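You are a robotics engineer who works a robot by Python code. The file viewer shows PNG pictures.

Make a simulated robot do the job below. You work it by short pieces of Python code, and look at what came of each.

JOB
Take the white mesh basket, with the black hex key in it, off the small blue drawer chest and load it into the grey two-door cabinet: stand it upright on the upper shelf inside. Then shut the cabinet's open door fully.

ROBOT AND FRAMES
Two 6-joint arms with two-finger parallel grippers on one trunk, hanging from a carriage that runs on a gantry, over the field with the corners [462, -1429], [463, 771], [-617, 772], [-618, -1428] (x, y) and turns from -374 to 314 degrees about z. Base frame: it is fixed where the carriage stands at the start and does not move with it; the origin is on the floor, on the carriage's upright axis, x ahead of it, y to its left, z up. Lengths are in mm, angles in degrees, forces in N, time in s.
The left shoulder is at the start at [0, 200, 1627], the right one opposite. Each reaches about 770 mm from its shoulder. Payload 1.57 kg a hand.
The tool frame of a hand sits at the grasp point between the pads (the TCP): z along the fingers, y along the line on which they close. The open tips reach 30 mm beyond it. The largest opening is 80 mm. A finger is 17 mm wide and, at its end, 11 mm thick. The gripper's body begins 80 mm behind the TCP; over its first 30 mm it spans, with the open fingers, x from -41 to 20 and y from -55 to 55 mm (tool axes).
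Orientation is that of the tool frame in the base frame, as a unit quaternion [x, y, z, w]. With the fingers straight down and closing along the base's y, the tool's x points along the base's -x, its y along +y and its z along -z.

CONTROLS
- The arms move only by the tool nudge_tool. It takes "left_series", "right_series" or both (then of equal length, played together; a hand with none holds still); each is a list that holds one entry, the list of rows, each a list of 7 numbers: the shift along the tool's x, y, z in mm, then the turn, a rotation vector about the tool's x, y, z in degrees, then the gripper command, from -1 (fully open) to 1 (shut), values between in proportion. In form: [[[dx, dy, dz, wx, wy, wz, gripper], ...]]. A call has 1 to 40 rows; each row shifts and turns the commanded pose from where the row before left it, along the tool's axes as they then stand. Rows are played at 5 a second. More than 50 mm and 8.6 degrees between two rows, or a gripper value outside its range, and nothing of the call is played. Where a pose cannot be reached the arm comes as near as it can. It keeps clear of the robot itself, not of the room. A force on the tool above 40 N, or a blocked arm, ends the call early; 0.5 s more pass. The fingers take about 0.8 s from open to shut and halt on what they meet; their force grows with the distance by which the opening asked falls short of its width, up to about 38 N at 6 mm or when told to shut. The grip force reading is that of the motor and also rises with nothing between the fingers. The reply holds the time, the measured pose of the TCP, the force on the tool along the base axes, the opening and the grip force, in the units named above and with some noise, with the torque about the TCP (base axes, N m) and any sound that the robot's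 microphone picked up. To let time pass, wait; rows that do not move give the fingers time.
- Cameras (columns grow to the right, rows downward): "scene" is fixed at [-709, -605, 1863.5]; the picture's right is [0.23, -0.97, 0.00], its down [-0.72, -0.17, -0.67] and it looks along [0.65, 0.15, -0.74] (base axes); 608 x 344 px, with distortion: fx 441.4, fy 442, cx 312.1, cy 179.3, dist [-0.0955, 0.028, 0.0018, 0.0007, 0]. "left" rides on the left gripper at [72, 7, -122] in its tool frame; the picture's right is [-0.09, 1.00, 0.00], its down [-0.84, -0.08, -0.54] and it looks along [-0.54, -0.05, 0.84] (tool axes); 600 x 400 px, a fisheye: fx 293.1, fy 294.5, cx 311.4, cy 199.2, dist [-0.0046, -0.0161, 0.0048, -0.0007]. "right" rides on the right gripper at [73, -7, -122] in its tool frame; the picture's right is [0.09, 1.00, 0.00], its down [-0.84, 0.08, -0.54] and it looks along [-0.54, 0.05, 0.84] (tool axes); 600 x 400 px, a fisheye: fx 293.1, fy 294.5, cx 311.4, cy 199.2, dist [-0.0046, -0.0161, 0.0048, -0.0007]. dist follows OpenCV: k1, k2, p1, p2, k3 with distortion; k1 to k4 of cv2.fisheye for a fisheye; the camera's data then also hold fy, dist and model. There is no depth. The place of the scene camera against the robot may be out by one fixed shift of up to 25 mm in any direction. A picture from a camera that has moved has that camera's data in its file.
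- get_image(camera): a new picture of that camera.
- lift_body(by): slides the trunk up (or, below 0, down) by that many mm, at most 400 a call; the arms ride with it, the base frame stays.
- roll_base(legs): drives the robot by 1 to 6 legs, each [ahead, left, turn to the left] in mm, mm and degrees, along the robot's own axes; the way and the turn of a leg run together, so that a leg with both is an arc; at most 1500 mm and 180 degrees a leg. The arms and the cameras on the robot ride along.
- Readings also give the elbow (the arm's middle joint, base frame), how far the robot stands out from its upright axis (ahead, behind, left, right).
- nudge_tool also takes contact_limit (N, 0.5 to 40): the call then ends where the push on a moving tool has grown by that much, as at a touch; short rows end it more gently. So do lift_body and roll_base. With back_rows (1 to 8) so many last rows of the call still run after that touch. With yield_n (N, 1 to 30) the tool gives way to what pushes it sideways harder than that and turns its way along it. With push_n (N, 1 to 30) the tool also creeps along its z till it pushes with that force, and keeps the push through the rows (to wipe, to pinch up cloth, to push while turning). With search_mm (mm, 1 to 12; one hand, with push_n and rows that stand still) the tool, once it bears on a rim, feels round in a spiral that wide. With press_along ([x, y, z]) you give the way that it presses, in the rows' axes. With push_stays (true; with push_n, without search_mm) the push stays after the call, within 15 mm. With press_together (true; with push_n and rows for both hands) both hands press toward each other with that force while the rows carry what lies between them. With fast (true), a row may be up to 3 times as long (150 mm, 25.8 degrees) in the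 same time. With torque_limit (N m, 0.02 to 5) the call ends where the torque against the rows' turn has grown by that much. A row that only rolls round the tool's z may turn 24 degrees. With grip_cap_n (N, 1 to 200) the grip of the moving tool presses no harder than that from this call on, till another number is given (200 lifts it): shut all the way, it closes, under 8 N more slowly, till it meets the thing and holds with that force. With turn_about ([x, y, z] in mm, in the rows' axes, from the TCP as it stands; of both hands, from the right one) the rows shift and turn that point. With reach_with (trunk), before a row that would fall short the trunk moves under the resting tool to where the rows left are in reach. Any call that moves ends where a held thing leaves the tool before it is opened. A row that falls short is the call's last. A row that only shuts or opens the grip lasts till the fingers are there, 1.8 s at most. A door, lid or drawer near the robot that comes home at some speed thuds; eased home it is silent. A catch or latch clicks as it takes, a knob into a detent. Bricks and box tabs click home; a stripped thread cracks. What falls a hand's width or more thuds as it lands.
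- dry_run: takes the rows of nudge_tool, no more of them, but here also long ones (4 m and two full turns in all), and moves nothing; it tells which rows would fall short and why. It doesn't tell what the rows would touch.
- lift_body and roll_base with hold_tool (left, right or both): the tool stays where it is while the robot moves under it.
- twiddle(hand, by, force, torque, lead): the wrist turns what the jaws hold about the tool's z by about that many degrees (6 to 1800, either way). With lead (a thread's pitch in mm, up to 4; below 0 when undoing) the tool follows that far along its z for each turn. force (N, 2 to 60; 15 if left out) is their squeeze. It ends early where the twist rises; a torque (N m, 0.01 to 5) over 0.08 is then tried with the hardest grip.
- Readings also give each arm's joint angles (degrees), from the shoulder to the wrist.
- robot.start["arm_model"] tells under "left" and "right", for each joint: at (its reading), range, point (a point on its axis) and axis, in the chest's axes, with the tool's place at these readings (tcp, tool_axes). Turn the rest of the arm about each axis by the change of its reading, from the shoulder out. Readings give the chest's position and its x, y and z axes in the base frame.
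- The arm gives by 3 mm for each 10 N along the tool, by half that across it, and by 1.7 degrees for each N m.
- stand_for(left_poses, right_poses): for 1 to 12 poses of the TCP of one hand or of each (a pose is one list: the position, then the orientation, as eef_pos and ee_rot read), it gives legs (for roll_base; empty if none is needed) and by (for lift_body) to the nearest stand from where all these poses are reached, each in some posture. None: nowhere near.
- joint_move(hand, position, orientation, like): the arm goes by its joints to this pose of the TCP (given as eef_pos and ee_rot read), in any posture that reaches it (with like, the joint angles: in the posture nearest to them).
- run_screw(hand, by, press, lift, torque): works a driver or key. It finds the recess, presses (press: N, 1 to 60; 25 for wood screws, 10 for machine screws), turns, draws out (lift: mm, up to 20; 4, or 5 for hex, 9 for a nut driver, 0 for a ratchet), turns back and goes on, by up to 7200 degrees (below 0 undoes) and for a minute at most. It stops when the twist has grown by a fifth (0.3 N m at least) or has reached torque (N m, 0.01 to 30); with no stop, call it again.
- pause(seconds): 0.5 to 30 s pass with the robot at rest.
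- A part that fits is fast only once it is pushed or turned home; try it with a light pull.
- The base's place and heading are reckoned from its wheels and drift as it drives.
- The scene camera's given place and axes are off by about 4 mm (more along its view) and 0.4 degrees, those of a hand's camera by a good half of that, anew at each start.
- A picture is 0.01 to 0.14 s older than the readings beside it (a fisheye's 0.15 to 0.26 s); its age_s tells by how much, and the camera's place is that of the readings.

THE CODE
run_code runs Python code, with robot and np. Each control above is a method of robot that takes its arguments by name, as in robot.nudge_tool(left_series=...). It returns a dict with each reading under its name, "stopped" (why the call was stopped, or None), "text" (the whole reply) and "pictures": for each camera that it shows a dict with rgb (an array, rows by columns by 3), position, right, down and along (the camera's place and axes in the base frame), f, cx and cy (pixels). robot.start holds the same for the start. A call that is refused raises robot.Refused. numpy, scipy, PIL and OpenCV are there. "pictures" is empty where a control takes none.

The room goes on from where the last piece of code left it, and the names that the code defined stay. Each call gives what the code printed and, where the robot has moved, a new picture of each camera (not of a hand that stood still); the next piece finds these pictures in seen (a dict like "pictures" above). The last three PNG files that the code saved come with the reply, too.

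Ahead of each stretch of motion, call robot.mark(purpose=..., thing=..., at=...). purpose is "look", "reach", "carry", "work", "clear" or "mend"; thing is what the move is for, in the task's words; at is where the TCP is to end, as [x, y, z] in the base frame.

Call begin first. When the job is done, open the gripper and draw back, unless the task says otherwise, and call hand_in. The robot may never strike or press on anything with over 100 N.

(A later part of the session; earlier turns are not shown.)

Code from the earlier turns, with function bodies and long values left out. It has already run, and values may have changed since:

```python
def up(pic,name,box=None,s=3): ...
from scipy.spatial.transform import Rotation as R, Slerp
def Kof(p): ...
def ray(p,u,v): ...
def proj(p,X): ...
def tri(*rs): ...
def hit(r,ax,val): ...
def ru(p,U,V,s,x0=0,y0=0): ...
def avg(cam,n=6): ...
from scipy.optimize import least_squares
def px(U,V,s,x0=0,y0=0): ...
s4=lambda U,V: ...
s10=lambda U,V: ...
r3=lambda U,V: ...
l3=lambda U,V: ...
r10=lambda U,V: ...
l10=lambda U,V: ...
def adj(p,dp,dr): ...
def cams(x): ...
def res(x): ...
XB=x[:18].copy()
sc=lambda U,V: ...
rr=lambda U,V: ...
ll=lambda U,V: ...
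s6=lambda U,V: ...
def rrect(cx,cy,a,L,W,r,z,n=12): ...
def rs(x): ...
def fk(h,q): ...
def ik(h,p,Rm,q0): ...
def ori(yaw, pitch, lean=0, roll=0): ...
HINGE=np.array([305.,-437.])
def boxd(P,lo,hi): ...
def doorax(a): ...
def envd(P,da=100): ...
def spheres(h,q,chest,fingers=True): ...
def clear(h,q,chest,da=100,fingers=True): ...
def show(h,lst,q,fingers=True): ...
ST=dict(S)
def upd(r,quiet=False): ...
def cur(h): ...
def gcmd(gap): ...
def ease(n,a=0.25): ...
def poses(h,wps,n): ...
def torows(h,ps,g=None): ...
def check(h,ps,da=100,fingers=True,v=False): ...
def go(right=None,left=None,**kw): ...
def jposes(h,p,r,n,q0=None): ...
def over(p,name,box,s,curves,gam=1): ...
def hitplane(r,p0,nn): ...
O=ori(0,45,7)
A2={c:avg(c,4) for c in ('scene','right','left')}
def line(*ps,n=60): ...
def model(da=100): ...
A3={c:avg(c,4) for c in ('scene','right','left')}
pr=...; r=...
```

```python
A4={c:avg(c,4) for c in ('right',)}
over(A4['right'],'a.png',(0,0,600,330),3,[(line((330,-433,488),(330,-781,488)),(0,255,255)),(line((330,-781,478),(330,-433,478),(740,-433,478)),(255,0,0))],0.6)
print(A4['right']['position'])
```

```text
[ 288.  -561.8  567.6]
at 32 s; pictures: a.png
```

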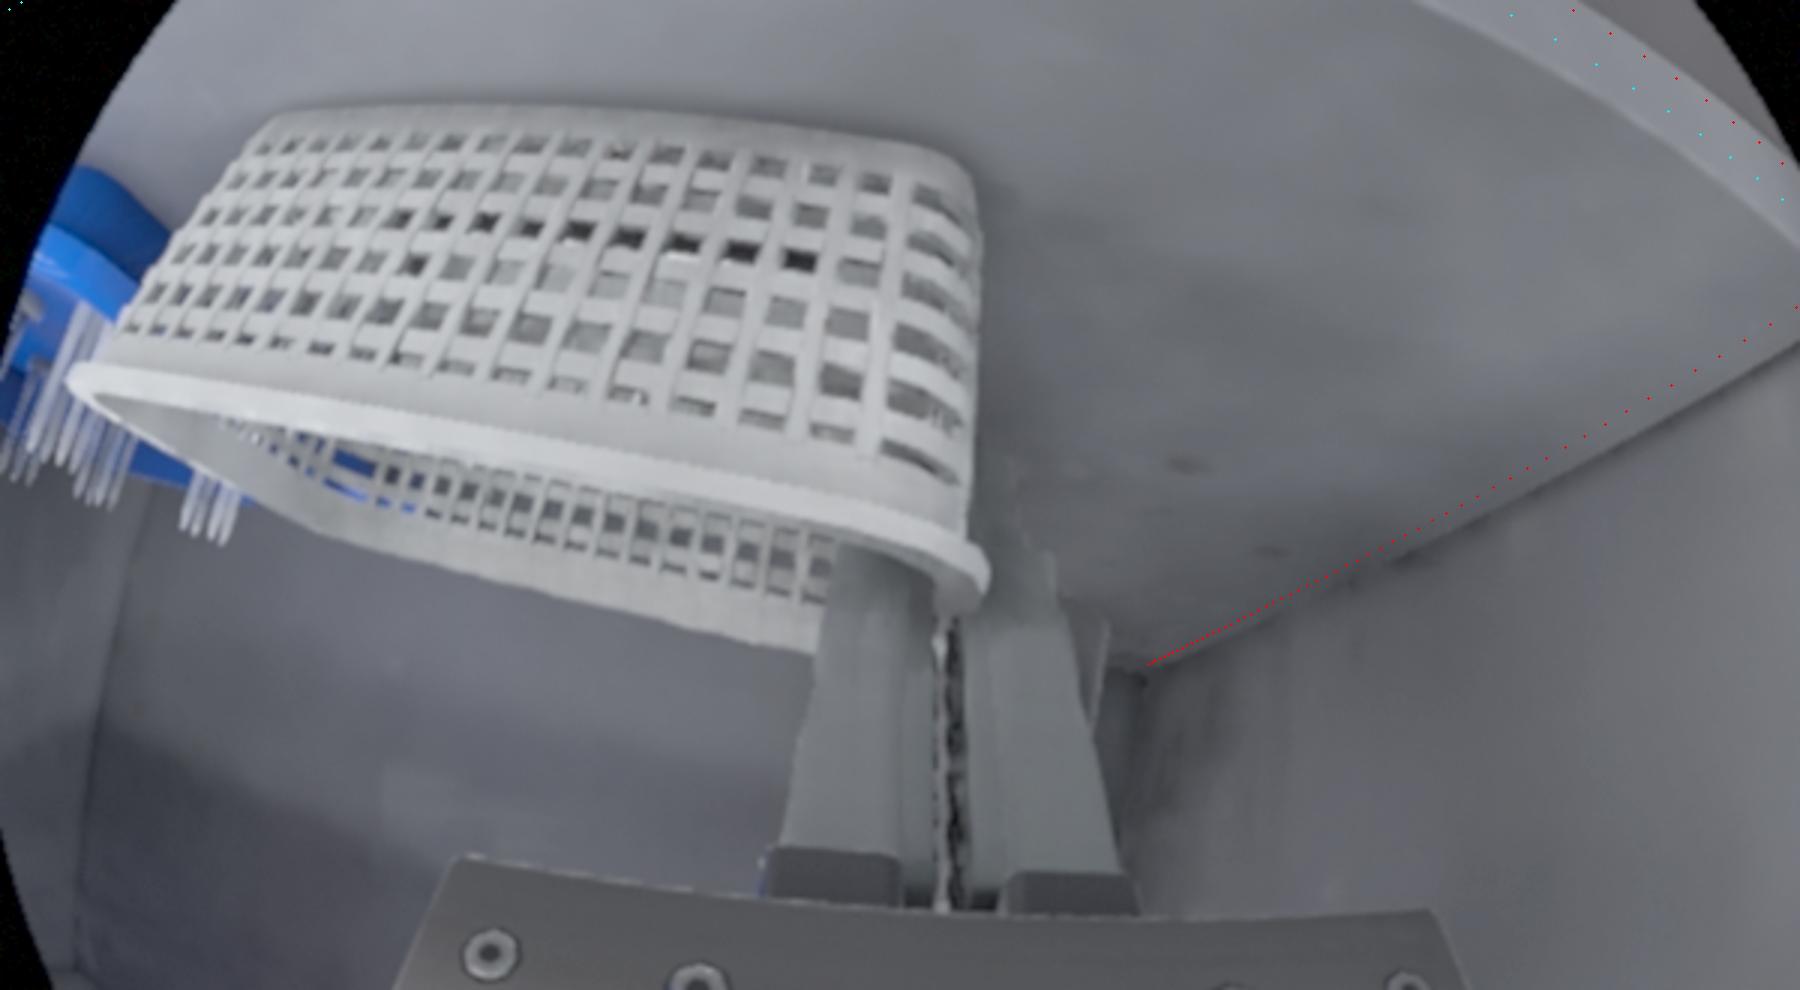

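```python
eo=[ru(A4['right'],*q,3) for q in [(1420,3),(1600,100),(1790,240)]]+[ru(A3['right'],*q,3) for q in [(1000,405),(1150,442),(1275,478)]]
def re(x): return [ (lambda nn:(np.array([x[0],0,x[1]])-o)@nn/np.linalg.norm(nn))(np.cross(d,[0,1,0])) for o,d in eo]
s_=least_squares(re,[330,480]); print(s_.x,s_.fun)
print(tri(ru(A4['right'],1187,465,3),s6(497,420)))
robot.mark(purpose='carry',thing='white mesh basket with the black hex key',at=[425,-560,529])
p0,_=cur('right'); pr=[(p0+(np.array([425,-560,522.])-p0)*t,O) for t in np.linspace(0,1,9)[1:]]
r=go(torows('right',pr,1.0),contact_limit=3)
```

```text
[337.6 482.1] [ 0.2  0.  -0.3  1.   0.2 -1.2]
(array([ 471.7, -506.1,  483. ]), [0.2, 0.2])
clock: 32.9
left_eef_pos: [110.0, -275.6, 538.1]
left_ee_rot: [0.295, 0.865, -0.13, 0.385]
left_wrist_force: [-0.6, -0.3, -0.7]
left_torque: [-0.02, -0.01, -0.02]
left_finger_gap: 2.4
left_grip_force: 0.1
left_joint angles: [2.6, -32.9, 0.0, 105.8, 45.4, -42.6, -66.6]
left_elbow: [-234.5, -184.4, 789.5]
right_eef_pos: [424.3, -558.8, 531.7]
right_ee_rot: [-0.023, 0.923, -0.058, 0.381]
right_wrist_force: [0.1, -0.6, 1.2]
right_torque: [-0.2, -0.08, 0.02]
right_finger_gap: 2.2
right_grip_force: 38.8
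right_joint angles: [-5.6, 24.7, 0.0, 45.3, -20.6, -26.9, 17.7]
right_elbow: [58.5, -560.5, 800.6]
right joints allow a turn about the tool's z of: [150.0, -190.0]
trunk travel left (down, up): [-62.0, 574.0]
robot x, y, heading: [-98.5, -377.1, 0.3]
stands out: [551.0, 194.0, 265.0, 269.0]
chest position: [-100.2, -376.4, 1062.1]
chest axes: [[1.0, 0.0043, 0.0001], [-0.0043, 1.0, -0.0001], [-0.0001, 0.0001, 1.0]]
stopped in row 4 (right hand): the force on the tool changed by as much as was asked; the commanded pose now lies on the row's line, as far along as the tool got
at 33 s; pictures: scene
```

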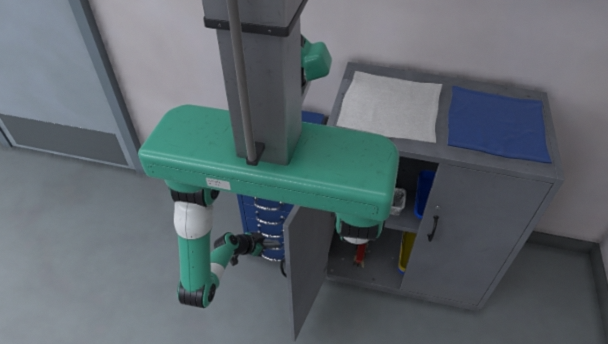

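```python
HINGE=np.array([305.,-431.])
def envd(P,da=100):
    u,n=doorax(da); Q=np.stack([(P[:,:2]-HINGE)@u,(P[:,:2]-HINGE)@n,P[:,2]],1)
    return {'chest':boxd(P,(320,-320,0),(770,-39,616)),'side':boxd(P,(304,-433,0),(750,-405,898)),'top':boxd(P,(304,-1160,868),(750,-405,905)),
    'rdoor':boxd(P,(304,-1160,0),(322,-778,898)),'rhandle':boxd(P,(265,-835,490),(305,-817,628)),'shelf':boxd(P,(335,-1160,455),(750,-430,483)),'bin':boxd(P,(345,-950,480),(600,-756,560)),
    'door':boxd(Q,(0,-17,60),(349,0,874)),'handle':boxd(Q,(287,0,490),(307,40,628))}
ch=np.array(ST['chest position']); out=[]
for j1 in (55,62,70,78):
  for j2,j3 in ((-35,120),(-30,112),(-25,106),(-20,100)):
    for j4,j5,j6 in ((0,-38,0),(25,-42,-35)):
        q=[j1,j2,0,j3,j4,j5,j6]; c=min(clear('right',q,ch,a) for a in range(0,101,3)); p,m,_=fk('right',q)
        out.append((c,q,p+ch,np.degrees(np.arctan2(m[1,2],m[0,2])).round()))
for o in sorted(out,key=lambda o:-o[0][0])[:12]: print(o)
```

```text
((32, 'door', 'fore'), [62, -30, 0, 112, 0, -38, 0], array([  22.8, -807.3,  555.4]), np.float64(-62.0))
((30, 'door', 'elbow'), [70, -35, 0, 120, 0, -38, 0], array([ -14.9, -810.5,  587.6]), np.float64(-70.0))
((29, 'door', 'body'), [62, -35, 0, 120, 0, -38, 0], array([  16.9, -796.3,  587.6]), np.float64(-62.0))
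((28, 'door', 'elbow'), [62, -25, 0, 106, 0, -38, 0], array([  32.5, -825.7,  539.1]), np.float64(-62.0))
((27, 'door', 'elbow'), [70, -30, 0, 112, 0, -38, 0], array([ -10.6, -822.2,  555.4]), np.float64(-70.0))
((27, 'door', 'elbow'), [70, -30, 0, 112, 25, -42, -35], array([  45.9, -791.3,  558.9]), np.float64(-47.0))
((24, 'door', 'elbow'), [62, -20, 0, 100, 0, -38, 0], array([  42.6, -844.6,  525.1]), np.float64(-62.0))
((24, 'door', 'elbow'), [70, -25, 0, 106, 0, -38, 0], array([  -3.5, -841.7,  539.1]), np.float64(-70.0))
((24, 'door', 'elbow'), [70, -25, 0, 106, 25, -42, -35], array([  53. , -810.9,  542.8]), np.float64(-46.0))
((23, 'door', 'body'), [70, -35, 0, 120, 25, -42, -35], array([  41.6, -779.5,  590.6]), np.float64(-48.0))
((23, 'door', 'elbow'), [70, -20, 0, 100, 0, -38, 0], array([   3.8, -861.8,  525.1]), np.float64(-70.0))
((23, 'door', 'elbow'), [70, -20, 0, 100, 25, -42, -35], array([  60.4, -831. ,  528.9]), np.float64(-46.0))
at 33 s; pictures: none, as the robot has not moved
```

```python
p0,r0=cur('right'); O0=ori(0,45,0)
pr=poses('right',[(p0-O.apply([0,0,40])+[0,0,4],O),(p0-O.apply([0,0,80])+[0,0,6],O),((200,-575,600),O0)],11); check('right',pr,v=True)
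robot.mark(purpose='clear',thing='white mesh basket',at=[200,-575,600])
r=go([[0,0,0,0,0,0,gcmd(28)]]+torows('right',pr,gcmd(28)))
A5={c:avg(c,4) for c in ('right','scene')}
cv=[(rrect(426.5,-635.5,0,155,101,14,541)[::10],(255,0,0)),(rrect(426.5,-635.5,0,136,80,10,482)[::10],(0,255,0))]
over(A5['right'],'a.png',(60,60,460,300),4,cv,0.7)
```

```text
[ 420.7 -558.4  535.9] [ -5.9  23.2   0.   49.2 -19.3 -29.3  16.3] 0.0 (28, 'shelf', 'finger')
[ 409.7 -557.   548.5] [ -6.3  18.8   0.   59.6 -16.7 -35.   13.3] 0.0 (41, 'shelf', 'finger')
[ 391.2 -554.7  569.8] [ -7.   13.3   0.   73.3 -14.6 -43.   10.8] 0.0 (42, 'door', 'body')
[ 370.4 -552.   593.2] [ -7.9   8.4   0.   85.7 -13.7 -50.5   9.5] 0.0 (37, 'door', 'body')
[ 345.7 -552.4  595.9] [ -7.9   3.6   0.   92.6 -12.3 -52.4   9.1] 0.0 (37, 'door', 'body')
[ 318.9 -554.1  597.6] [ -7.6  -1.6   0.   99.2 -10.8 -53.5   8.6] 0.0 (43, 'door', 'body')
[ 289.8 -557.3  598.8] [ -6.9  -7.2   0.  105.4  -9.  -53.8   7.9] 0.0 (53, 'door', 'body')
[ 258.  -562.3  599.6] [ -5.6 -13.4   0.  111.2  -6.8 -53.2   6.5] 0.0 (65, 'door', 'body')
[ 226.8 -568.6  599.9] [ -3.4 -19.4   0.  116.   -3.9 -51.7   4.2] 0.0 (78, 'door', 'body')
[ 206.8 -573.3  600. ] [ -1.3 -23.3   0.  118.6  -1.4 -50.3   1.7] 0.0 (88, 'door', 'body')
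[ 200. -575.  600.] [ -0.4 -24.7   0.  119.4  -0.4 -49.8   0.5] 0.0 (91, 'door', 'body')
right ik err 0.0 clear (28, 'shelf', 'finger') end q [ -0.4 -24.7   0.  119.4  -0.4 -49.8   0.5] max step 32.1 1.3
clock: 36.3
left_eef_pos: [109.9, -275.4, 538.1]
left_ee_rot: [0.295, 0.865, -0.13, 0.385]
left_wrist_force: [-0.4, -0.5, 0.6]
left_torque: [-0.01, 0.04, -0.03]
left_finger_gap: 2.4
left_grip_force: 0.1
left_joint angles: [2.7, -32.9, 0.0, 105.8, 45.4, -42.7, -66.6]
left_elbow: [-234.5, -184.4, 789.5]
right_eef_pos: [199.5, -575.9, 599.6]
right_ee_rot: [-0.002, 0.924, 0.004, 0.383]
right_wrist_force: [0.4, -0.6, 0.2]
right_torque: [0.03, 0.06, 0.01]
right_finger_gap: 28.1
right_grip_force: 0.0
right_joint angles: [0.9, -24.9, 0.0, 119.5, 1.3, -49.6, -1.4]
right_elbow: [-195.1, -576.7, 773.2]
right joints allow a turn about the tool's z of: [170.0, -170.0]
trunk travel left (down, up): [-62.0, 574.0]
robot x, y, heading: [-98.5, -377.1, 0.3]
stands out: [326.0, 194.0, 266.0, 264.0]
chest position: [-100.3, -376.3, 1062.2]
chest axes: [[1.0, 0.0043, 0.0], [-0.0043, 1.0, 0.0], [0.0, 0.0, 1.0]]
at 36 s; pictures: scene, right, a.png
```

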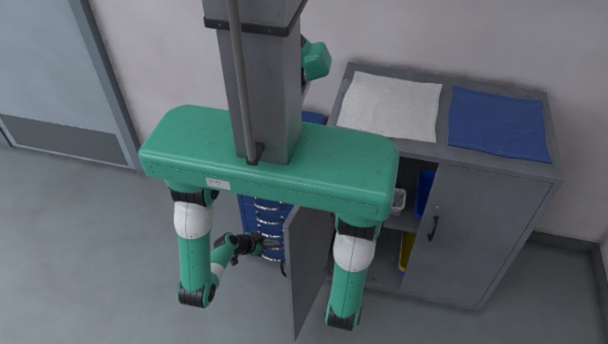

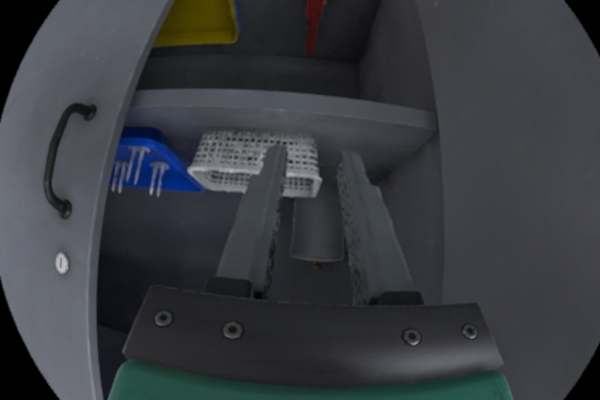

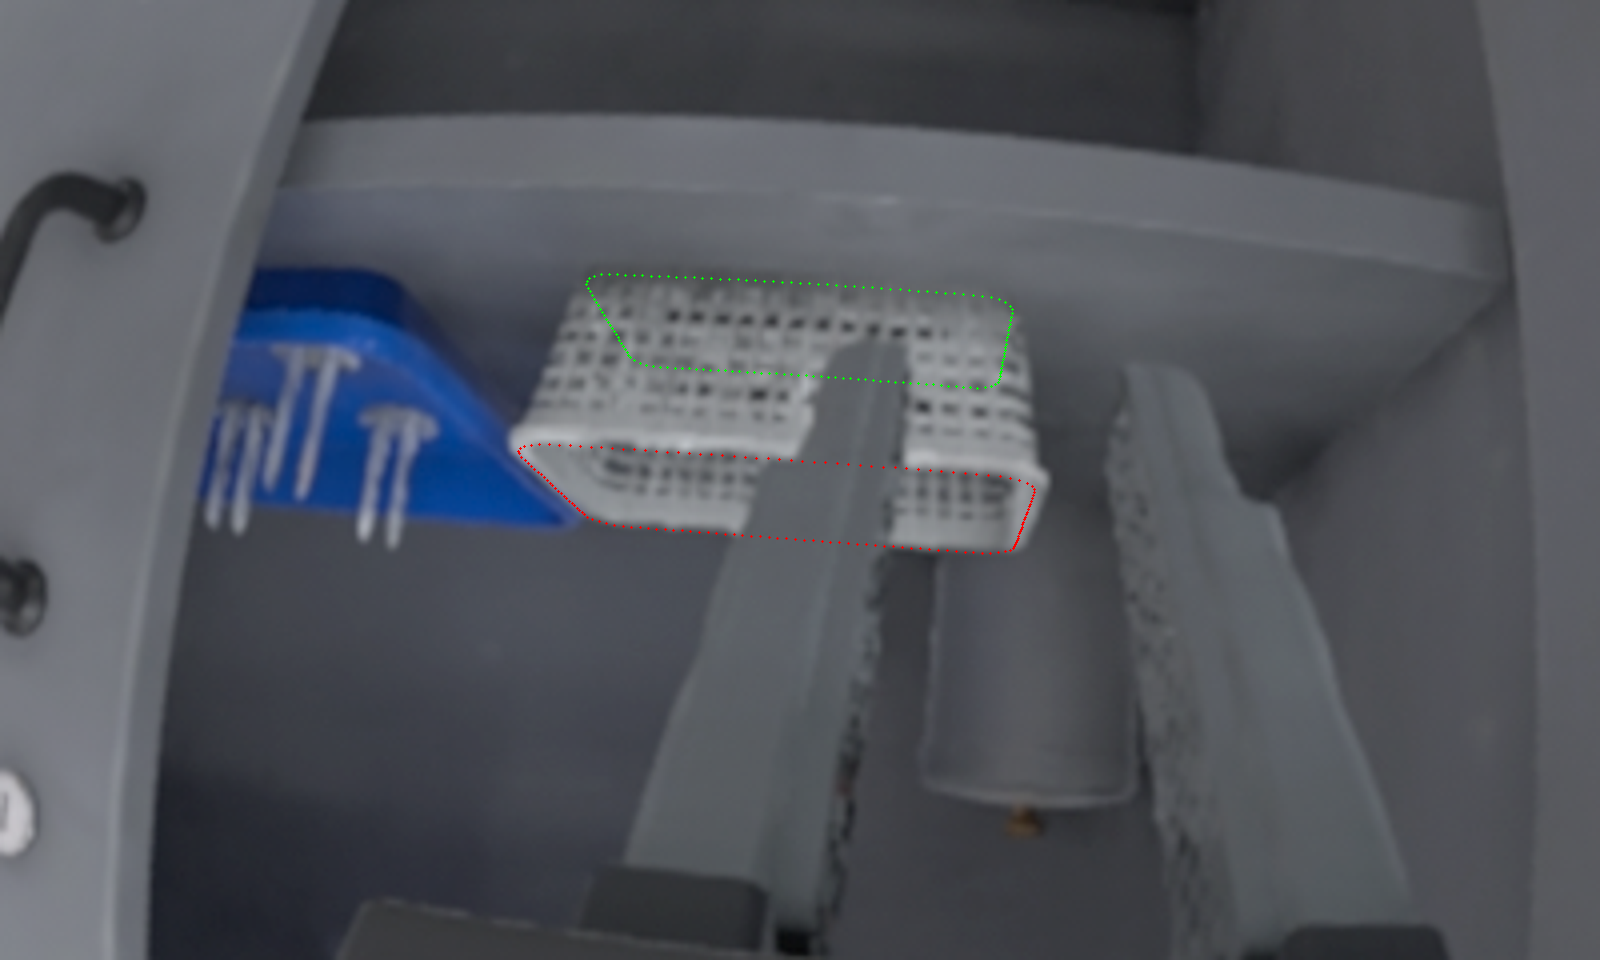

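```python
RP,ZP=200,560
def dpose(a,off=0):
    u,n=doorax(a); t=np.clip(1-a/100,0,1.1); o=ori(-60+18*t,56+16*t); n3=np.r_[n,0]
    sup=abs(o.apply([8,0,0])@n3)+abs(o.apply([0,11,0])@n3)
    return np.r_[HINGE+u*RP+n*(sup+off),ZP]-o.apply([0,0,30]),o
show('left',[(ch,*dpose(100,15),100)]+[(ch,*dpose(a),max(a,0)) for a in list(np.linspace(100,0,11))+[-4]],ST['left_joint angles'],False)
qp=[64,-33,0,117,5,-39,-6]; p,m,_=fk('right',qp); parkR=p+ch; print(parkR,min(clear('right',qp,ch,a) for a in range(0,101,2)))
pr=jposes('right',parkR,R.from_matrix(m),11,qp); check('right',pr)
pl=poses('left',[dpose(100,15)],11); check('left',pl,v=True,fingers=False)
print(robot.dry_run(right_series=[torows('right',pr)],left_series=[torows('left',pl)])['text'])
aa=100+(3-100)*ease(26,0.3)
print(robot.dry_run(left_series=[torows('left',pl+[dpose(a) for a in aa]+[dpose(-3)])])['text'])
```

```text
[-100.2 -376.4 1062.1] [ 100.  -349.6  576.8] 100 [ -6.  -28.8   0.  107.7  55.8 -54.2 -78.4] 0.0 (27, 'handle', 'body')
[-100.2 -376.4 1062.1] [  97.4 -364.4  576.8] 100.0 [-14.  -28.8   0.  107.7  53.7 -47.7 -72.6] 0.0 (12, 'handle', 'body')
[-100.2 -376.4 1062.1] [  91.7 -400.   576.1] 90.0 [-33.9 -27.9   0.  105.8  43.8 -30.1 -53.3] 0.0 (26, 'handle', 'body')
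[-100.2 -376.4 1062.1] [  92.4 -436.2  575.4] 80.0 [-49.  -24.    0.  102.1  18.8 -20.1 -21.6] 0.0 (27, 'handle', 'body')
[-100.2 -376.4 1062.1] [  99.6 -471.8  574.6] 70.0 [-57.5 -18.4   0.   96.9  -8.2 -17.9   9.2] 0.0 (34, 'handle', 'body')
[-100.2 -376.4 1062.1] [ 113.2 -505.4  573.9] 60.0 [-61.3 -11.9   0.   90.1 -25.6 -17.7  28.5] 0.0 (45, 'handle', 'body')
[-100.2 -376.4 1062.1] [ 132.4 -535.8  573.2] 50.0 [-62.4  -5.1   0.   82.1 -38.  -16.8  41.8] 0.0 (57, 'handle', 'body')
[-100.2 -376.4 1062.1] [ 154.7 -560.3  572.4] 40.0 [-62.1   1.4   0.   73.2 -51.4 -15.1  55.8] 0.0 (73, 'handle', 'body')
[-100.2 -376.4 1062.1] [ 180.9 -580.7  571.6] 30.0 [-60.8   8.3   0.   62.7 -71.  -13.   75.8] 0.0 (71, 'door', 'body')
[-100.2 -376.4 1062.1] [ 210.1 -596.4  570.8] 20.0 [ -58.8   16.     0.    49.6 -102.5  -12.6  107.7] 0.0 (61, 'door', 'body')
[-100.2 -376.4 1062.1] [ 241.6 -607.   570.1] 10.0 [ -56.3   26.8    0.    28.6 -140.4  -18.7  146.2] 0.0 (51, 'door', 'body')
[-100.2 -376.4 1062.1] [ 274.6 -611.9  569.3] 0.0 [ -53.2   34.9    0.    14.4 -153.2  -22.8  158.9] 13.3 (41, 'door', 'body')
[-100.2 -376.4 1062.1] [ 288.  -612.3  569. ] 0 [ -51.9   35.7    0.    14.4 -154.1  -21.7  159.3] 19.8 (31, 'door', 'body')
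[  21.6 -797.6  573.5] (30, 'door', 'body')
right ik err 0.0 clear (78, 'door', 'upper') end q [ 64. -33.   0. 117.   5. -39.  -6.] max step 37.7 7.4
[ 109.7 -277.   539. ] [  2.1 -33.    0.  106.   45.5 -42.3 -66.5] 0.0 (43, 'handle', 'body')
[ 109.  -281.9  541.5] [  1.8 -32.9   0.  106.2  46.5 -43.2 -67.7] 0.0 (40, 'handle', 'body')
[ 107.9 -290.1  545.8] [  1.1 -32.6   0.  106.5  47.9 -44.6 -69.5] 0.0 (35, 'handle', 'body')
[ 106.8 -299.1  550.4] [  0.2 -32.3   0.  106.9  49.4 -46.1 -71.3] 0.0 (30, 'handle', 'body')
[ 105.6 -308.   555.1] [ -0.7 -31.9   0.  107.1  50.8 -47.6 -72.9] 0.0 (26, 'handle', 'body')
[ 104.4 -317.   559.8] [ -1.7 -31.3   0.  107.4  52.  -49.1 -74.3] 0.0 (23, 'handle', 'body')
[ 103.2 -326.   564.5] [ -2.8 -30.7   0.  107.5  53.2 -50.5 -75.6] 0.0 (22, 'handle', 'body')
[ 102.  -334.9  569.1] [ -4.  -30.1   0.  107.6  54.2 -51.9 -76.7] 0.0 (23, 'handle', 'body')
[ 100.9 -343.1  573.4] [ -5.1 -29.4   0.  107.7  55.1 -53.1 -77.7] 0.0 (25, 'handle', 'body')
[ 100.2 -348.   575.9] [ -5.8 -28.9   0.  107.7  55.7 -53.9 -78.2] 0.0 (27, 'handle', 'body')
[ 100.  -349.6  576.8] [ -6.  -28.8   0.  107.7  55.8 -54.1 -78.4] 0.0 (27, 'handle', 'body')
left ik err 0.0 clear (22, 'handle', 'body') end q [ -6.  -28.8   0.  107.7  55.8 -54.1 -78.4] max step 10.2 2.9
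every row is in reach
left hand would fall short: row 34, 35, 37, 38 (row 34: the arm is stretched; short by 6.0 mm and 1.0 degrees; no clear posture reaches the last pose from here; with reach_with the robot looks for a place from which the rows are in reach)
at 36 s; pictures: scene
```

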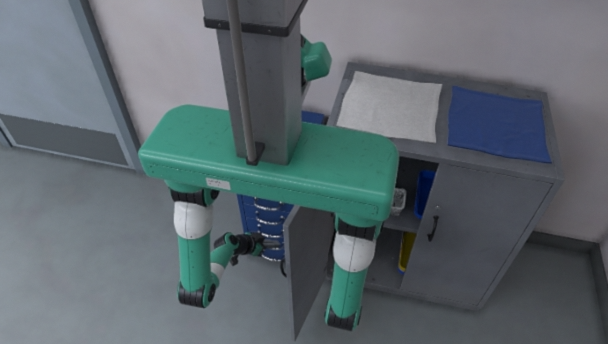

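```python
def dposeP(a,off,RP,ZP,yaw,pit):
    u,n=doorax(a); o=ori(yaw,pit); n3=np.r_[n,0]
    sup=abs(o.apply([8,0,0])@n3)+abs(o.apply([0,11,0])@n3)
    return np.r_[HINGE+u*RP+n*(sup+off),ZP]-o.apply([0,0,30]),o
for RP in (180,200):
  for ZP in (620,650):
    for yaw,pit in ((-50,64),(-52,70),(-56,70),(-54,76)):
        p,o=dposeP(100,12,RP,ZP,yaw,pit); q,e=ik('left',p-ch,o.as_matrix(),ST['left_joint angles'])
        p,o=dposeP(100,0,RP,ZP,yaw,pit); q2,e2=ik('left',p-ch,o.as_matrix(),q)
        print('start',RP,ZP,yaw,pit,q,round(e,1),clear('left',q2,ch,100,False))
    for yaw,pit in ((-42,64),(-42,70)):
        p,o=dposeP(-3,0,RP,ZP,yaw,pit); q,e=ik('left',p-ch,o.as_matrix(),[-53,16,0,60,-60,-14,65])
        print('   end',RP,ZP,yaw,pit,q,round(e,1),clear('left',q,ch,0,False))
```

```text
start 180 620 -50 64 [-16.5 -33.9   0.  117.3  54.9 -37.4 -64.7] 0.0 (18, 'door', 'body')
start 180 620 -52 70 [ -8.4 -33.1   0.  110.8  73.8 -42.5 -86.5] 0.0 (11, 'handle', 'body')
start 180 620 -56 70 [ -1.7 -30.8   0.  109.8  73.2 -52.9 -88.8] 0.0 (14, 'handle', 'body')
start 180 620 -54 76 [  -1.2  -31.     0.   103.2   86.2  -50.8 -101.7] 0.0 (5, 'handle', 'body')
   end 180 620 -42 64 [-50.2  20.1   0.   64.1 -20.4 -21.6  22.7] 0.0 (22, 'door', 'body')
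   end 180 620 -42 70 [-50.4  19.5   0.   58.9 -43.1 -11.6  45.4] 0.0 (28, 'door', 'body')
start 180 650 -50 64 [-16.5 -35.1   0.  125.1  48.5 -41.5 -56.5] 0.0 (18, 'door', 'body')
start 180 650 -52 70 [ -8.4 -34.8   0.  119.   67.3 -44.7 -77.6] 0.0 (27, 'door', 'body')
start 180 650 -56 70 [ -1.8 -32.4   0.  118.   68.6 -55.  -81. ] 0.0 (34, 'door', 'body')
start 180 650 -54 76 [ -1.2 -33.2   0.  111.9  81.  -51.5 -93.4] 0.0 (30, 'handle', 'body')
   end 180 650 -42 64 [-50.2  18.9   0.   73.3 -15.2 -29.3  17. ] 0.0 (22, 'door', 'body')
   end 180 650 -42 70 [-50.4  17.5   0.   69.4 -25.2 -18.8  26.9] 0.0 (28, 'door', 'body')
start 200 620 -50 64 [-18.3 -37.6   0.  118.6  56.5 -34.5 -66.4] 0.0 (18, 'door', 'body')
start 200 620 -52 70 [ -7.9 -36.6   0.  112.   76.2 -42.4 -90. ] 0.0 (17, 'handle', 'body')
start 200 620 -56 70 [  0.4 -34.3   0.  111.2  74.6 -54.3 -92.1] 0.0 (18, 'handle', 'body')
start 200 620 -54 76 [   1.5  -34.3    0.   104.4   87.1  -53.2 -104.6] 0.0 (14, 'handle', 'body')
   end 200 620 -42 64 [-52.   24.1   0.   57.4 -27.2 -20.   30.2] 0.0 (21, 'door', 'body')
   end 200 620 -42 70 [-52.2  23.8   0.   51.7 -59.2 -11.2  62.3] 0.0 (27, 'door', 'body')
start 200 650 -50 64 [-18.3 -39.1   0.  126.5  49.5 -38.4 -57.7] 0.0 (18, 'door', 'body')
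start 200 650 -52 70 [ -7.9 -38.5   0.  120.2  69.8 -44.2 -81.2] 0.0 (27, 'door', 'body')
start 200 650 -56 70 [ -0.6 -36.3   0.  119.5  70.2 -55.  -84.2] 1.2 (34, 'door', 'body')
start 200 650 -54 76 [  1.5 -36.7   0.  113.1  82.4 -53.7 -96.7] 0.0 (33, 'handle', 'body')
   end 200 650 -42 64 [-52.   22.5   0.   67.5 -19.6 -27.8  21.9] 0.0 (21, 'door', 'body')
   end 200 650 -42 70 [-52.2  21.3   0.   63.5 -33.1 -17.8  35.3] 0.0 (27, 'door', 'body')
at 36 s; pictures: none, as the robot has not moved
```

```python
def dpose(a,off=0):
    t=np.clip(1-a/100,0,1.0); return dposeP(a,off,195,655,-53+15*t**2,70)
pl=poses('left',[((112,-305,630),ori(-47,63)),dpose(100,15)],11); check('left',pl,v=True,fingers=False)
aa=104.4+(3-104.4)*ease(26,0.3)
show('left',[(ch,*dpose(a),min(a,100)) for a in aa[::2]],[-8,-38,0,120,70,-44,-81],False)
print(robot.dry_run(right_series=[torows('right',pr)],left_series=[torows('left',pl)])['text'])
print(robot.dry_run(left_series=[torows('left',pl+[dpose(a) for a in aa]+[dpose(-3)])],right_series=[torows('right',pr+[pr[-1]]*27)])['text'])
```

```text
[ 110.1 -275.5  542.1] [  3.4 -33.2   0.  106.6  46.2 -43.2 -67.5] 0.0 (45, 'handle', 'body')
[ 110.7 -276.4  553.6] [  6.5 -33.8   0.  108.6  48.8 -46.6 -71.2] 0.0 (47, 'handle', 'body')
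[ 111.3 -279.7  571.9] [ 10.3 -34.6   0.  111.5  52.4 -51.4 -75.6] 0.0 (52, 'handle', 'body')
[ 111.8 -285.3  590.5] [ 12.5 -35.2   0.  114.1  55.6 -55.  -78.5] 0.4 (61, 'handle', 'body')
[ 111.9 -292.5  607.4] [ 11.1 -36.    0.  116.3  58.2 -55.  -79.4] 3.1 (57, 'handle', 'body')
[ 112.  -300.6  622.7] [  9.8 -36.5   0.  117.8  61.  -55.  -80.5] 4.8 (53, 'handle', 'body')
[ 111.6 -309.7  636.4] [  8.  -36.7   0.  119.   63.4 -55.  -81.2] 5.5 (51, 'handle', 'body')
[ 108.6 -322.8  648.6] [  5.6 -36.9   0.  120.1  65.6 -55.  -81.5] 3.5 (50, 'handle', 'body')
[ 104.2 -337.4  658.4] [  2.6 -36.9   0.  120.7  67.8 -54.5 -81.9] 0.0 (50, 'handle', 'body')
[ 101.3 -346.9  663.6] [ -1.9 -37.2   0.  121.   68.7 -51.2 -81.2] 0.0 (46, 'door', 'body')
[ 100.3 -350.1  665.3] [ -3.5 -37.2   0.  121.   69.  -50.  -81. ] 0.0 (43, 'door', 'body')
left ik err 5.5 clear (43, 'door', 'body') end q [ -3.5 -37.2   0.  121.   69.  -50.  -81. ] max step 19.4 3.4
[-100.2 -376.4 1062.1] [ 101.4 -351.2  665.3] 100 [ -4.2 -37.    0.  121.   68.7 -49.3 -80.5] 0.0 (43, 'door', 'body')
[-100.2 -376.4 1062.1] [  98.7 -360.8  665.3] 100 [-11.9 -37.3   0.  121.1  66.9 -42.2 -76.7] 0.0 (33, 'door', 'body')
[-100.2 -376.4 1062.1] [  94.8 -380.5  665.3] 95.47394366197184 [-27.2 -36.7   0.  120.9  58.1 -28.7 -63.9] 0.0 (36, 'door', 'body')
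[-100.2 -376.4 1062.1] [  92.8 -410.7  665.3] 86.9049295774648 [-45.3 -33.6   0.  119.8  23.7 -17.7 -25.3] 0.0 (50, 'door', 'body')
[-100.2 -376.4 1062.1] [  96.8 -449.2  665.3] 75.97943661971831 [-57.5 -27.4   0.  116.9 -14.7 -20.2  15.7] 0.0 (64, 'handle', 'body')
[-100.2 -376.4 1062.1] [ 108.6 -487.2  665.3] 64.83971830985917 [-62.4 -19.9   0.  112.3 -25.8 -24.9  27.6] 0.0 (75, 'handle', 'body')
[-100.2 -376.4 1062.1] [ 127.6 -522.1  665.3] 53.70000000000002 [-63.6 -12.2   0.  106.3 -29.  -27.6  30.9] 0.0 (87, 'handle', 'body')
[-100.2 -376.4 1062.1] [ 151.5 -551.1  665.3] 42.56028169014086 [-63.1  -5.1   0.   99.5 -30.6 -28.5  32.7] 0.0 (87, 'door', 'body')
[-100.2 -376.4 1062.1] [ 179.1 -574.3  665.3] 31.420563380281706 [-61.7   1.7   0.   92.1 -32.5 -28.3  34.8] 0.0 (77, 'door', 'body')
[-100.2 -376.4 1062.1] [ 209.9 -591.9  665.3] 20.49507042253522 [-59.8   8.1   0.   84.1 -35.1 -27.3  37.7] 0.0 (66, 'door', 'body')
[-100.2 -376.4 1062.1] [ 235.9 -601.6  665.3] 11.92605633802819 [-58.1  13.    0.   77.3 -38.  -26.1  40.9] 0.0 (57, 'door', 'body')
[-100.2 -376.4 1062.1] [ 253.9 -605.9  665.3] 6.2133802816901635 [-56.9  16.2   0.   72.7 -40.4 -25.2  43.6] 0.0 (51, 'door', 'body')
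[-100.2 -376.4 1062.1] [ 263.1 -607.4  665.3] 3.3570422535211435 [-56.2  17.8   0.   70.3 -41.9 -24.7  45.3] 0.0 (47, 'door', 'body')
left hand would fall short: row 5 (row 5: joint 5 at its end (1 is at the shoulder); short by 9.0 mm and 2.0 degrees; another posture of the arm reaches the last pose; with reach_with the robot looks for a place from which the rows are in reach)
left hand would fall short: row 5 (row 5: joint 5 at its end (1 is at the shoulder); short by 9.0 mm and 2.0 degrees; another posture of the arm reaches the last pose; with reach_with the robot looks for a place from which the rows are in reach)
at 36 s; pictures: scene
```

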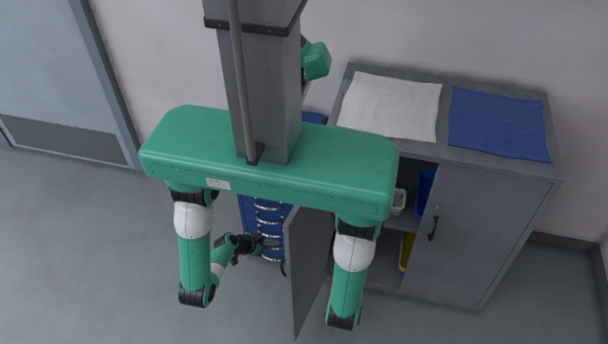

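```python
pl=poses('left',[((110,-314,622),ori(-45,62)),dpose(100,15)],11); e,w=check('left',pl,fingers=False)
rr_=torows('right',pr); rl_=torows('left',pl)
t=robot.dry_run(right_series=[rr_],left_series=[rl_])['text']; print(t)
if 'every row is in reach' in t and w[0]>25:
    robot.mark(purpose='reach',thing="cabinet's open door",at=[float(v) for v in pl[-1][0]])
    r=go(rr_,rl_)
    print(min(clear('right',ST['right_joint angles'],ST['chest position'],a) for a in range(0,101,2)))
```

```text
left ik err 0.0 clear (42, 'handle', 'body') end q [ -3.5 -37.2   0.  121.   69.  -50.  -81. ] max step 18.2 3.6
every row is in reach
clock: 38.9
left_eef_pos: [101.0, -349.8, 664.3]
left_ee_rot: [0.366, 0.734, -0.256, 0.512]
left_wrist_force: [-0.4, 0.1, 0.0]
left_torque: [-0.01, 0.02, -0.02]
left_finger_gap: 2.4
left_grip_force: 0.0
left_joint angles: [-3.6, -37.2, 0.0, 121.2, 68.6, -50.0, -80.6]
left_elbow: [-255.6, -169.8, 800.5]
right_eef_pos: [21.8, -797.9, 573.3]
right_ee_rot: [0.466, 0.797, -0.189, 0.335]
right_wrist_force: [0.2, -0.2, 0.2]
right_torque: [-0.01, -0.02, 0.02]
right_finger_gap: 28.1
right_grip_force: 0.1
right_joint angles: [64.7, -33.2, 0.0, 117.0, 5.5, -38.9, -6.7]
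right_elbow: [-155.8, -452.1, 790.9]
left joints allow a turn about the tool's z of: [90.0, -250.0]
right joints allow a turn about the tool's z of: [180.0, -160.0]
trunk travel left (down, up): [-62.0, 574.0]
robot x, y, heading: [-98.6, -377.1, 0.3]
stands out: [239.0, 216.0, 267.0, 456.0]
chest position: [-100.3, -376.2, 1062.2]
chest axes: [[1.0, 0.0043, 0.0], [-0.0043, 1.0, 0.0001], [0.0, -0.0001, 1.0]]
(32, 'door', 'body')
at 39 s; pictures: scene, right, left
```

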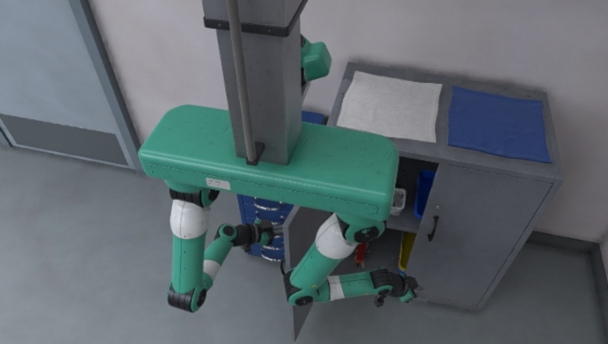

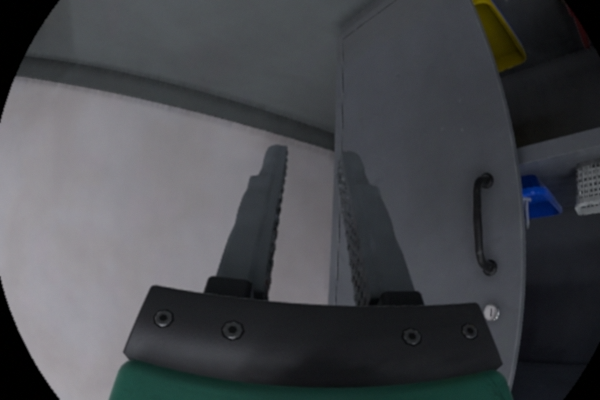

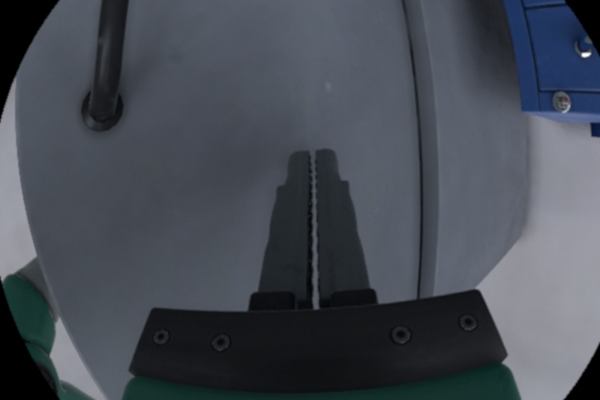

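```python
aa=104.4+(4-104.4)*ease(30,0.33)
pl=[dpose(a) for a in aa]; check('left',pl,da=np.minimum(aa,100),fingers=False)
robot.mark(purpose='work',thing="cabinet's open door",at=[float(v) for v in dpose(0)[0]])
r=go(left=torows('left',pl))
```

```text
left ik err 0.0 clear (30, 'door', 'body') end q [-56.4  17.5   0.   70.7 -41.6 -24.7  45. ] max step 17.9 1.1
clock: 45.2
left_eef_pos: [259.2, -607.6, 666.9]
left_ee_rot: [0.275, 0.771, -0.193, 0.541]
left_wrist_force: [-0.7, 0.4, 0.2]
left_torque: [-0.01, 0.0, -0.04]
left_finger_gap: 2.4
left_grip_force: 0.1
left_joint angles: [-56.6, 17.0, 0.0, 71.4, -41.3, -24.7, 44.5]
left_elbow: [-30.7, -279.9, 780.6]
right_eef_pos: [21.8, -798.2, 573.5]
right_ee_rot: [0.465, 0.797, -0.189, 0.335]
right_wrist_force: [-0.8, 0.0, -1.0]
right_torque: [-0.02, 0.0, 0.0]
right_finger_gap: 28.1
right_grip_force: 0.0
right_joint angles: [64.6, -33.2, 0.0, 117.1, 5.3, -38.9, -6.5]
right_elbow: [-155.8, -452.1, 790.9]
left joints allow a turn about the tool's z of: [210.0, -130.0]
trunk travel left (down, up): [-62.0, 574.0]
robot x, y, heading: [-98.6, -377.1, 0.3]
stands out: [390.0, 121.0, 287.0, 457.0]
chest position: [-100.3, -376.3, 1062.2]
chest axes: [[1.0, 0.0043, 0.0], [-0.0043, 1.0, 0.0], [0.0, 0.0, 1.0]]
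heard: click
at 45 s; pictures: scene, left
```

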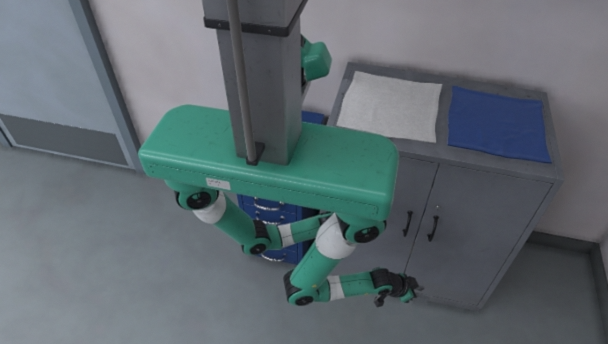

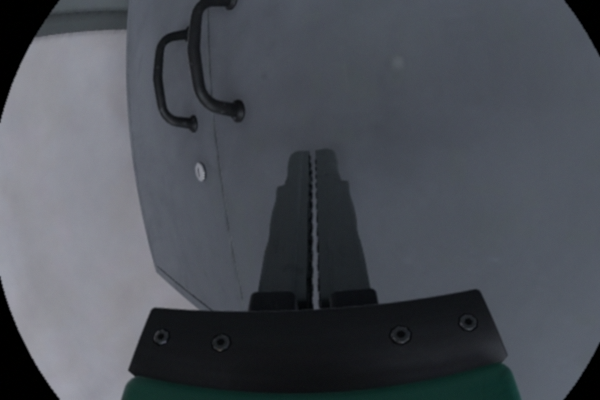

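```python
A6={c:avg(c,5) for c in ('scene','right','left')}
over(A6['scene'],'a.png',(370,130,490,310),8,[],0.7)
over(A6['left'],'b.png',(100,0,340,330),4,[],0.7)
over(A6['right'],'c.png',(400,0,600,400),4,[],0.6)
```

```text
at 45 s; pictures: a.png, b.png, c.png
```

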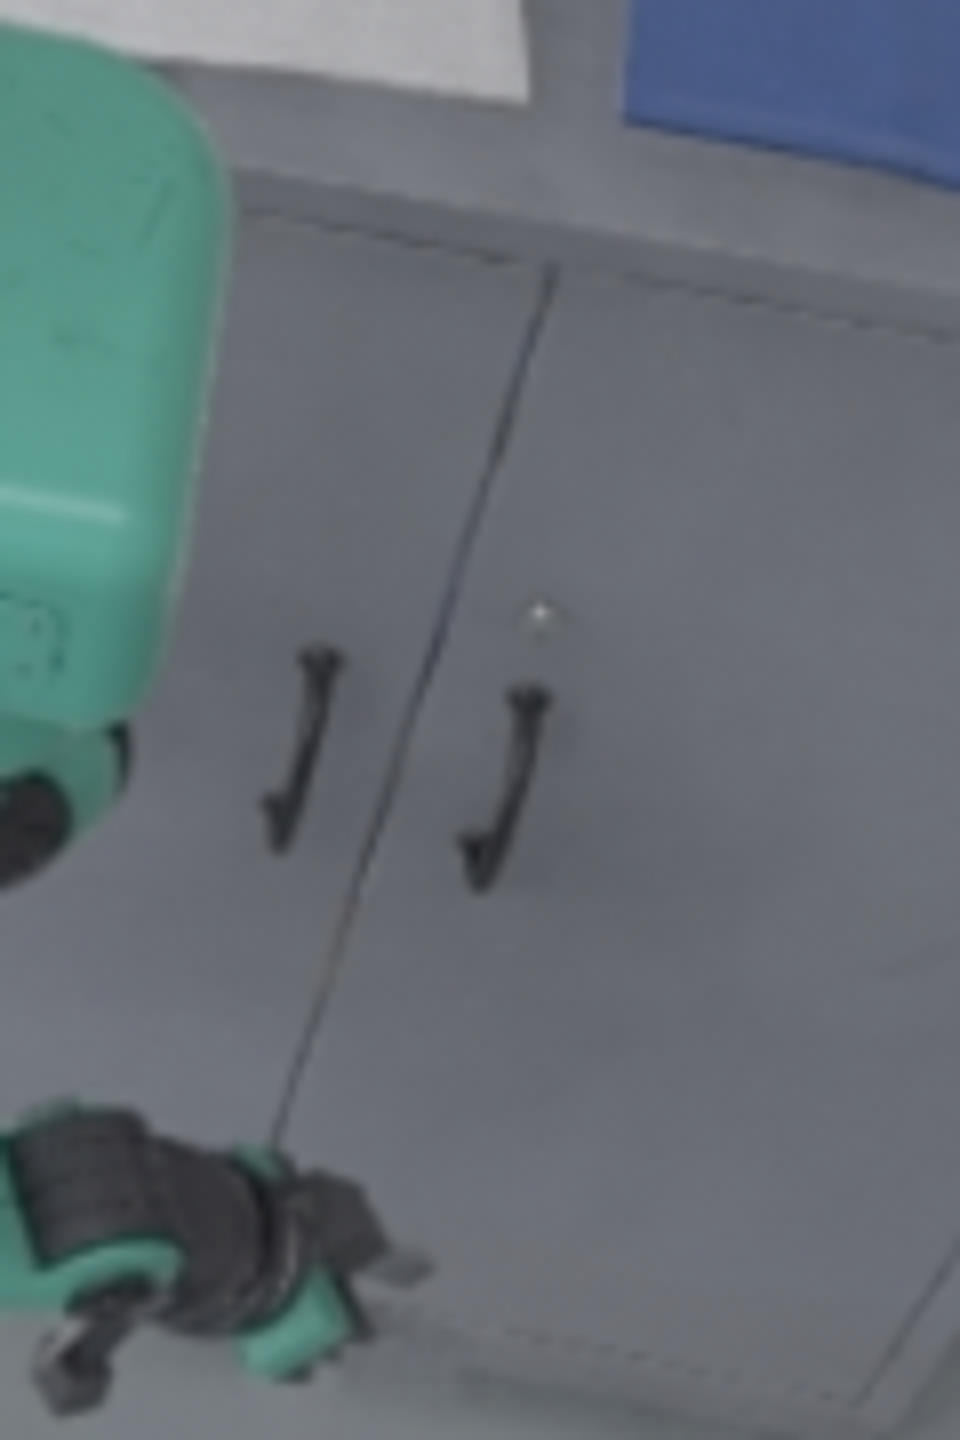

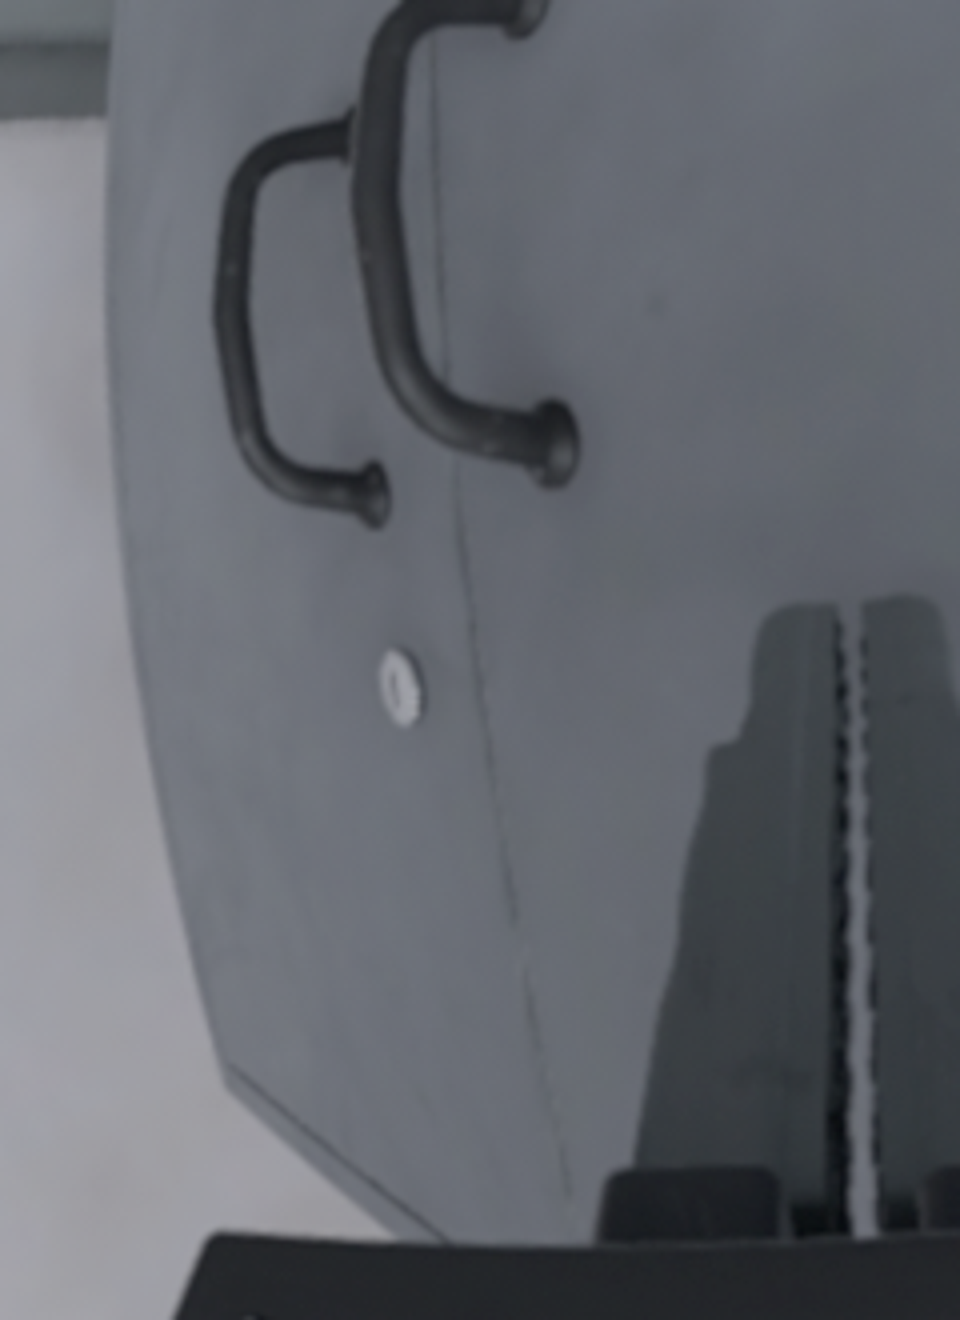

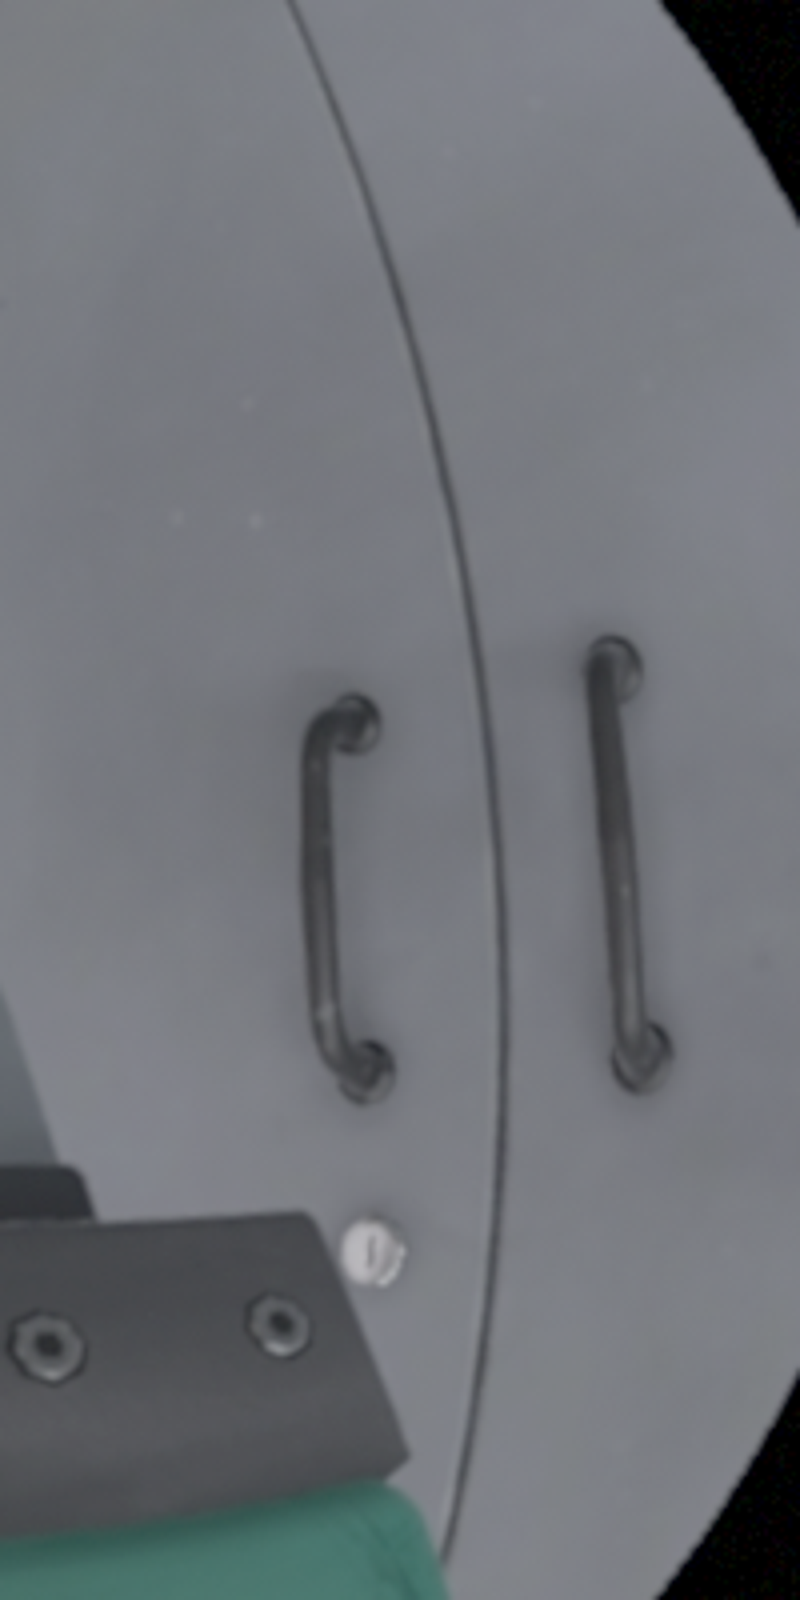

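```python
Cs=adj(A6['scene'],XB[0:3],XB[3:6])
a=lambda U,V: ru(Cs,U,V,8,370,130); b=lambda U,V: ru(A6['left'],U,V,4,100,0); c=lambda U,V: ru(A6['right'],U,V,4,400,0)
print('left door handle top',tri(b(554,443),c(642,1057)),hit(a(321,660),0,305))
print('right door handle top',tri(b(374,494),c(367,1072)),hit(a(528,698),0,305))
```

```text
left door handle top (array([ 312.4, -732.7,  613.2]), [0.2, 0.2]) [ 305.  -733.5  609.5]
right door handle top (array([ 311.9, -825.9,  613.4]), [0.3, 0.3]) [ 305.  -826.   609.4]
at 45 s; pictures: none, as the robot has not moved
```

```python
p0,r0=cur('left'); tgt=p0+np.array([-110,75,0])
pl=poses('left',[(tgt,r0)],7); check('left',pl,da=0)
robot.mark(purpose='clear',thing="cabinet's door",at=[float(v) for v in tgt])
r=go(left=torows('left',pl,[gcmd(2),gcmd(2),gcmd(2),-1,-1,-1,-1]))
over(avg('scene',3),'a.png',(300,50,580,320),5,[],0.8)
```

```text
left ik err 0.0 clear (27, 'door', 'finger') end q [-68.9  -6.1   0.  100.8 -48.9 -38.1  53. ] max step 25.2 0.0
clock: 47.1
left_eef_pos: [150.6, -531.1, 666.3]
left_ee_rot: [0.274, 0.772, -0.193, 0.54]
left_wrist_force: [-0.1, -0.1, -0.6]
left_torque: [0.01, 0.0, -0.01]
left_finger_gap: 79.7
left_grip_force: 0.1
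left_joint angles: [-68.7, -6.2, 0.0, 101.3, -47.7, -38.1, 51.8]
left_elbow: [-99.4, -176.8, 756.5]
right_eef_pos: [21.7, -798.1, 573.5]
right_ee_rot: [0.465, 0.797, -0.189, 0.335]
right_wrist_force: [0.2, 0.6, -0.7]
right_torque: [0.02, 0.05, 0.01]
right_finger_gap: 28.1
right_grip_force: 0.0
right_joint angles: [64.6, -33.2, 0.0, 117.1, 5.3, -38.9, -6.5]
right_elbow: [-155.8, -452.1, 790.9]
left joints allow a turn about the tool's z of: [220.0, -120.0]
trunk travel left (down, up): [-62.0, 574.0]
robot x, y, heading: [-98.6, -377.1, 0.3]
stands out: [306.0, 121.0, 281.0, 457.0]
chest position: [-100.3, -376.2, 1062.2]
chest axes: [[1.0, 0.0043, 0.0], [-0.0043, 1.0, 0.0], [0.0, 0.0, 1.0]]
at 47 s; pictures: scene, left, a.png
```

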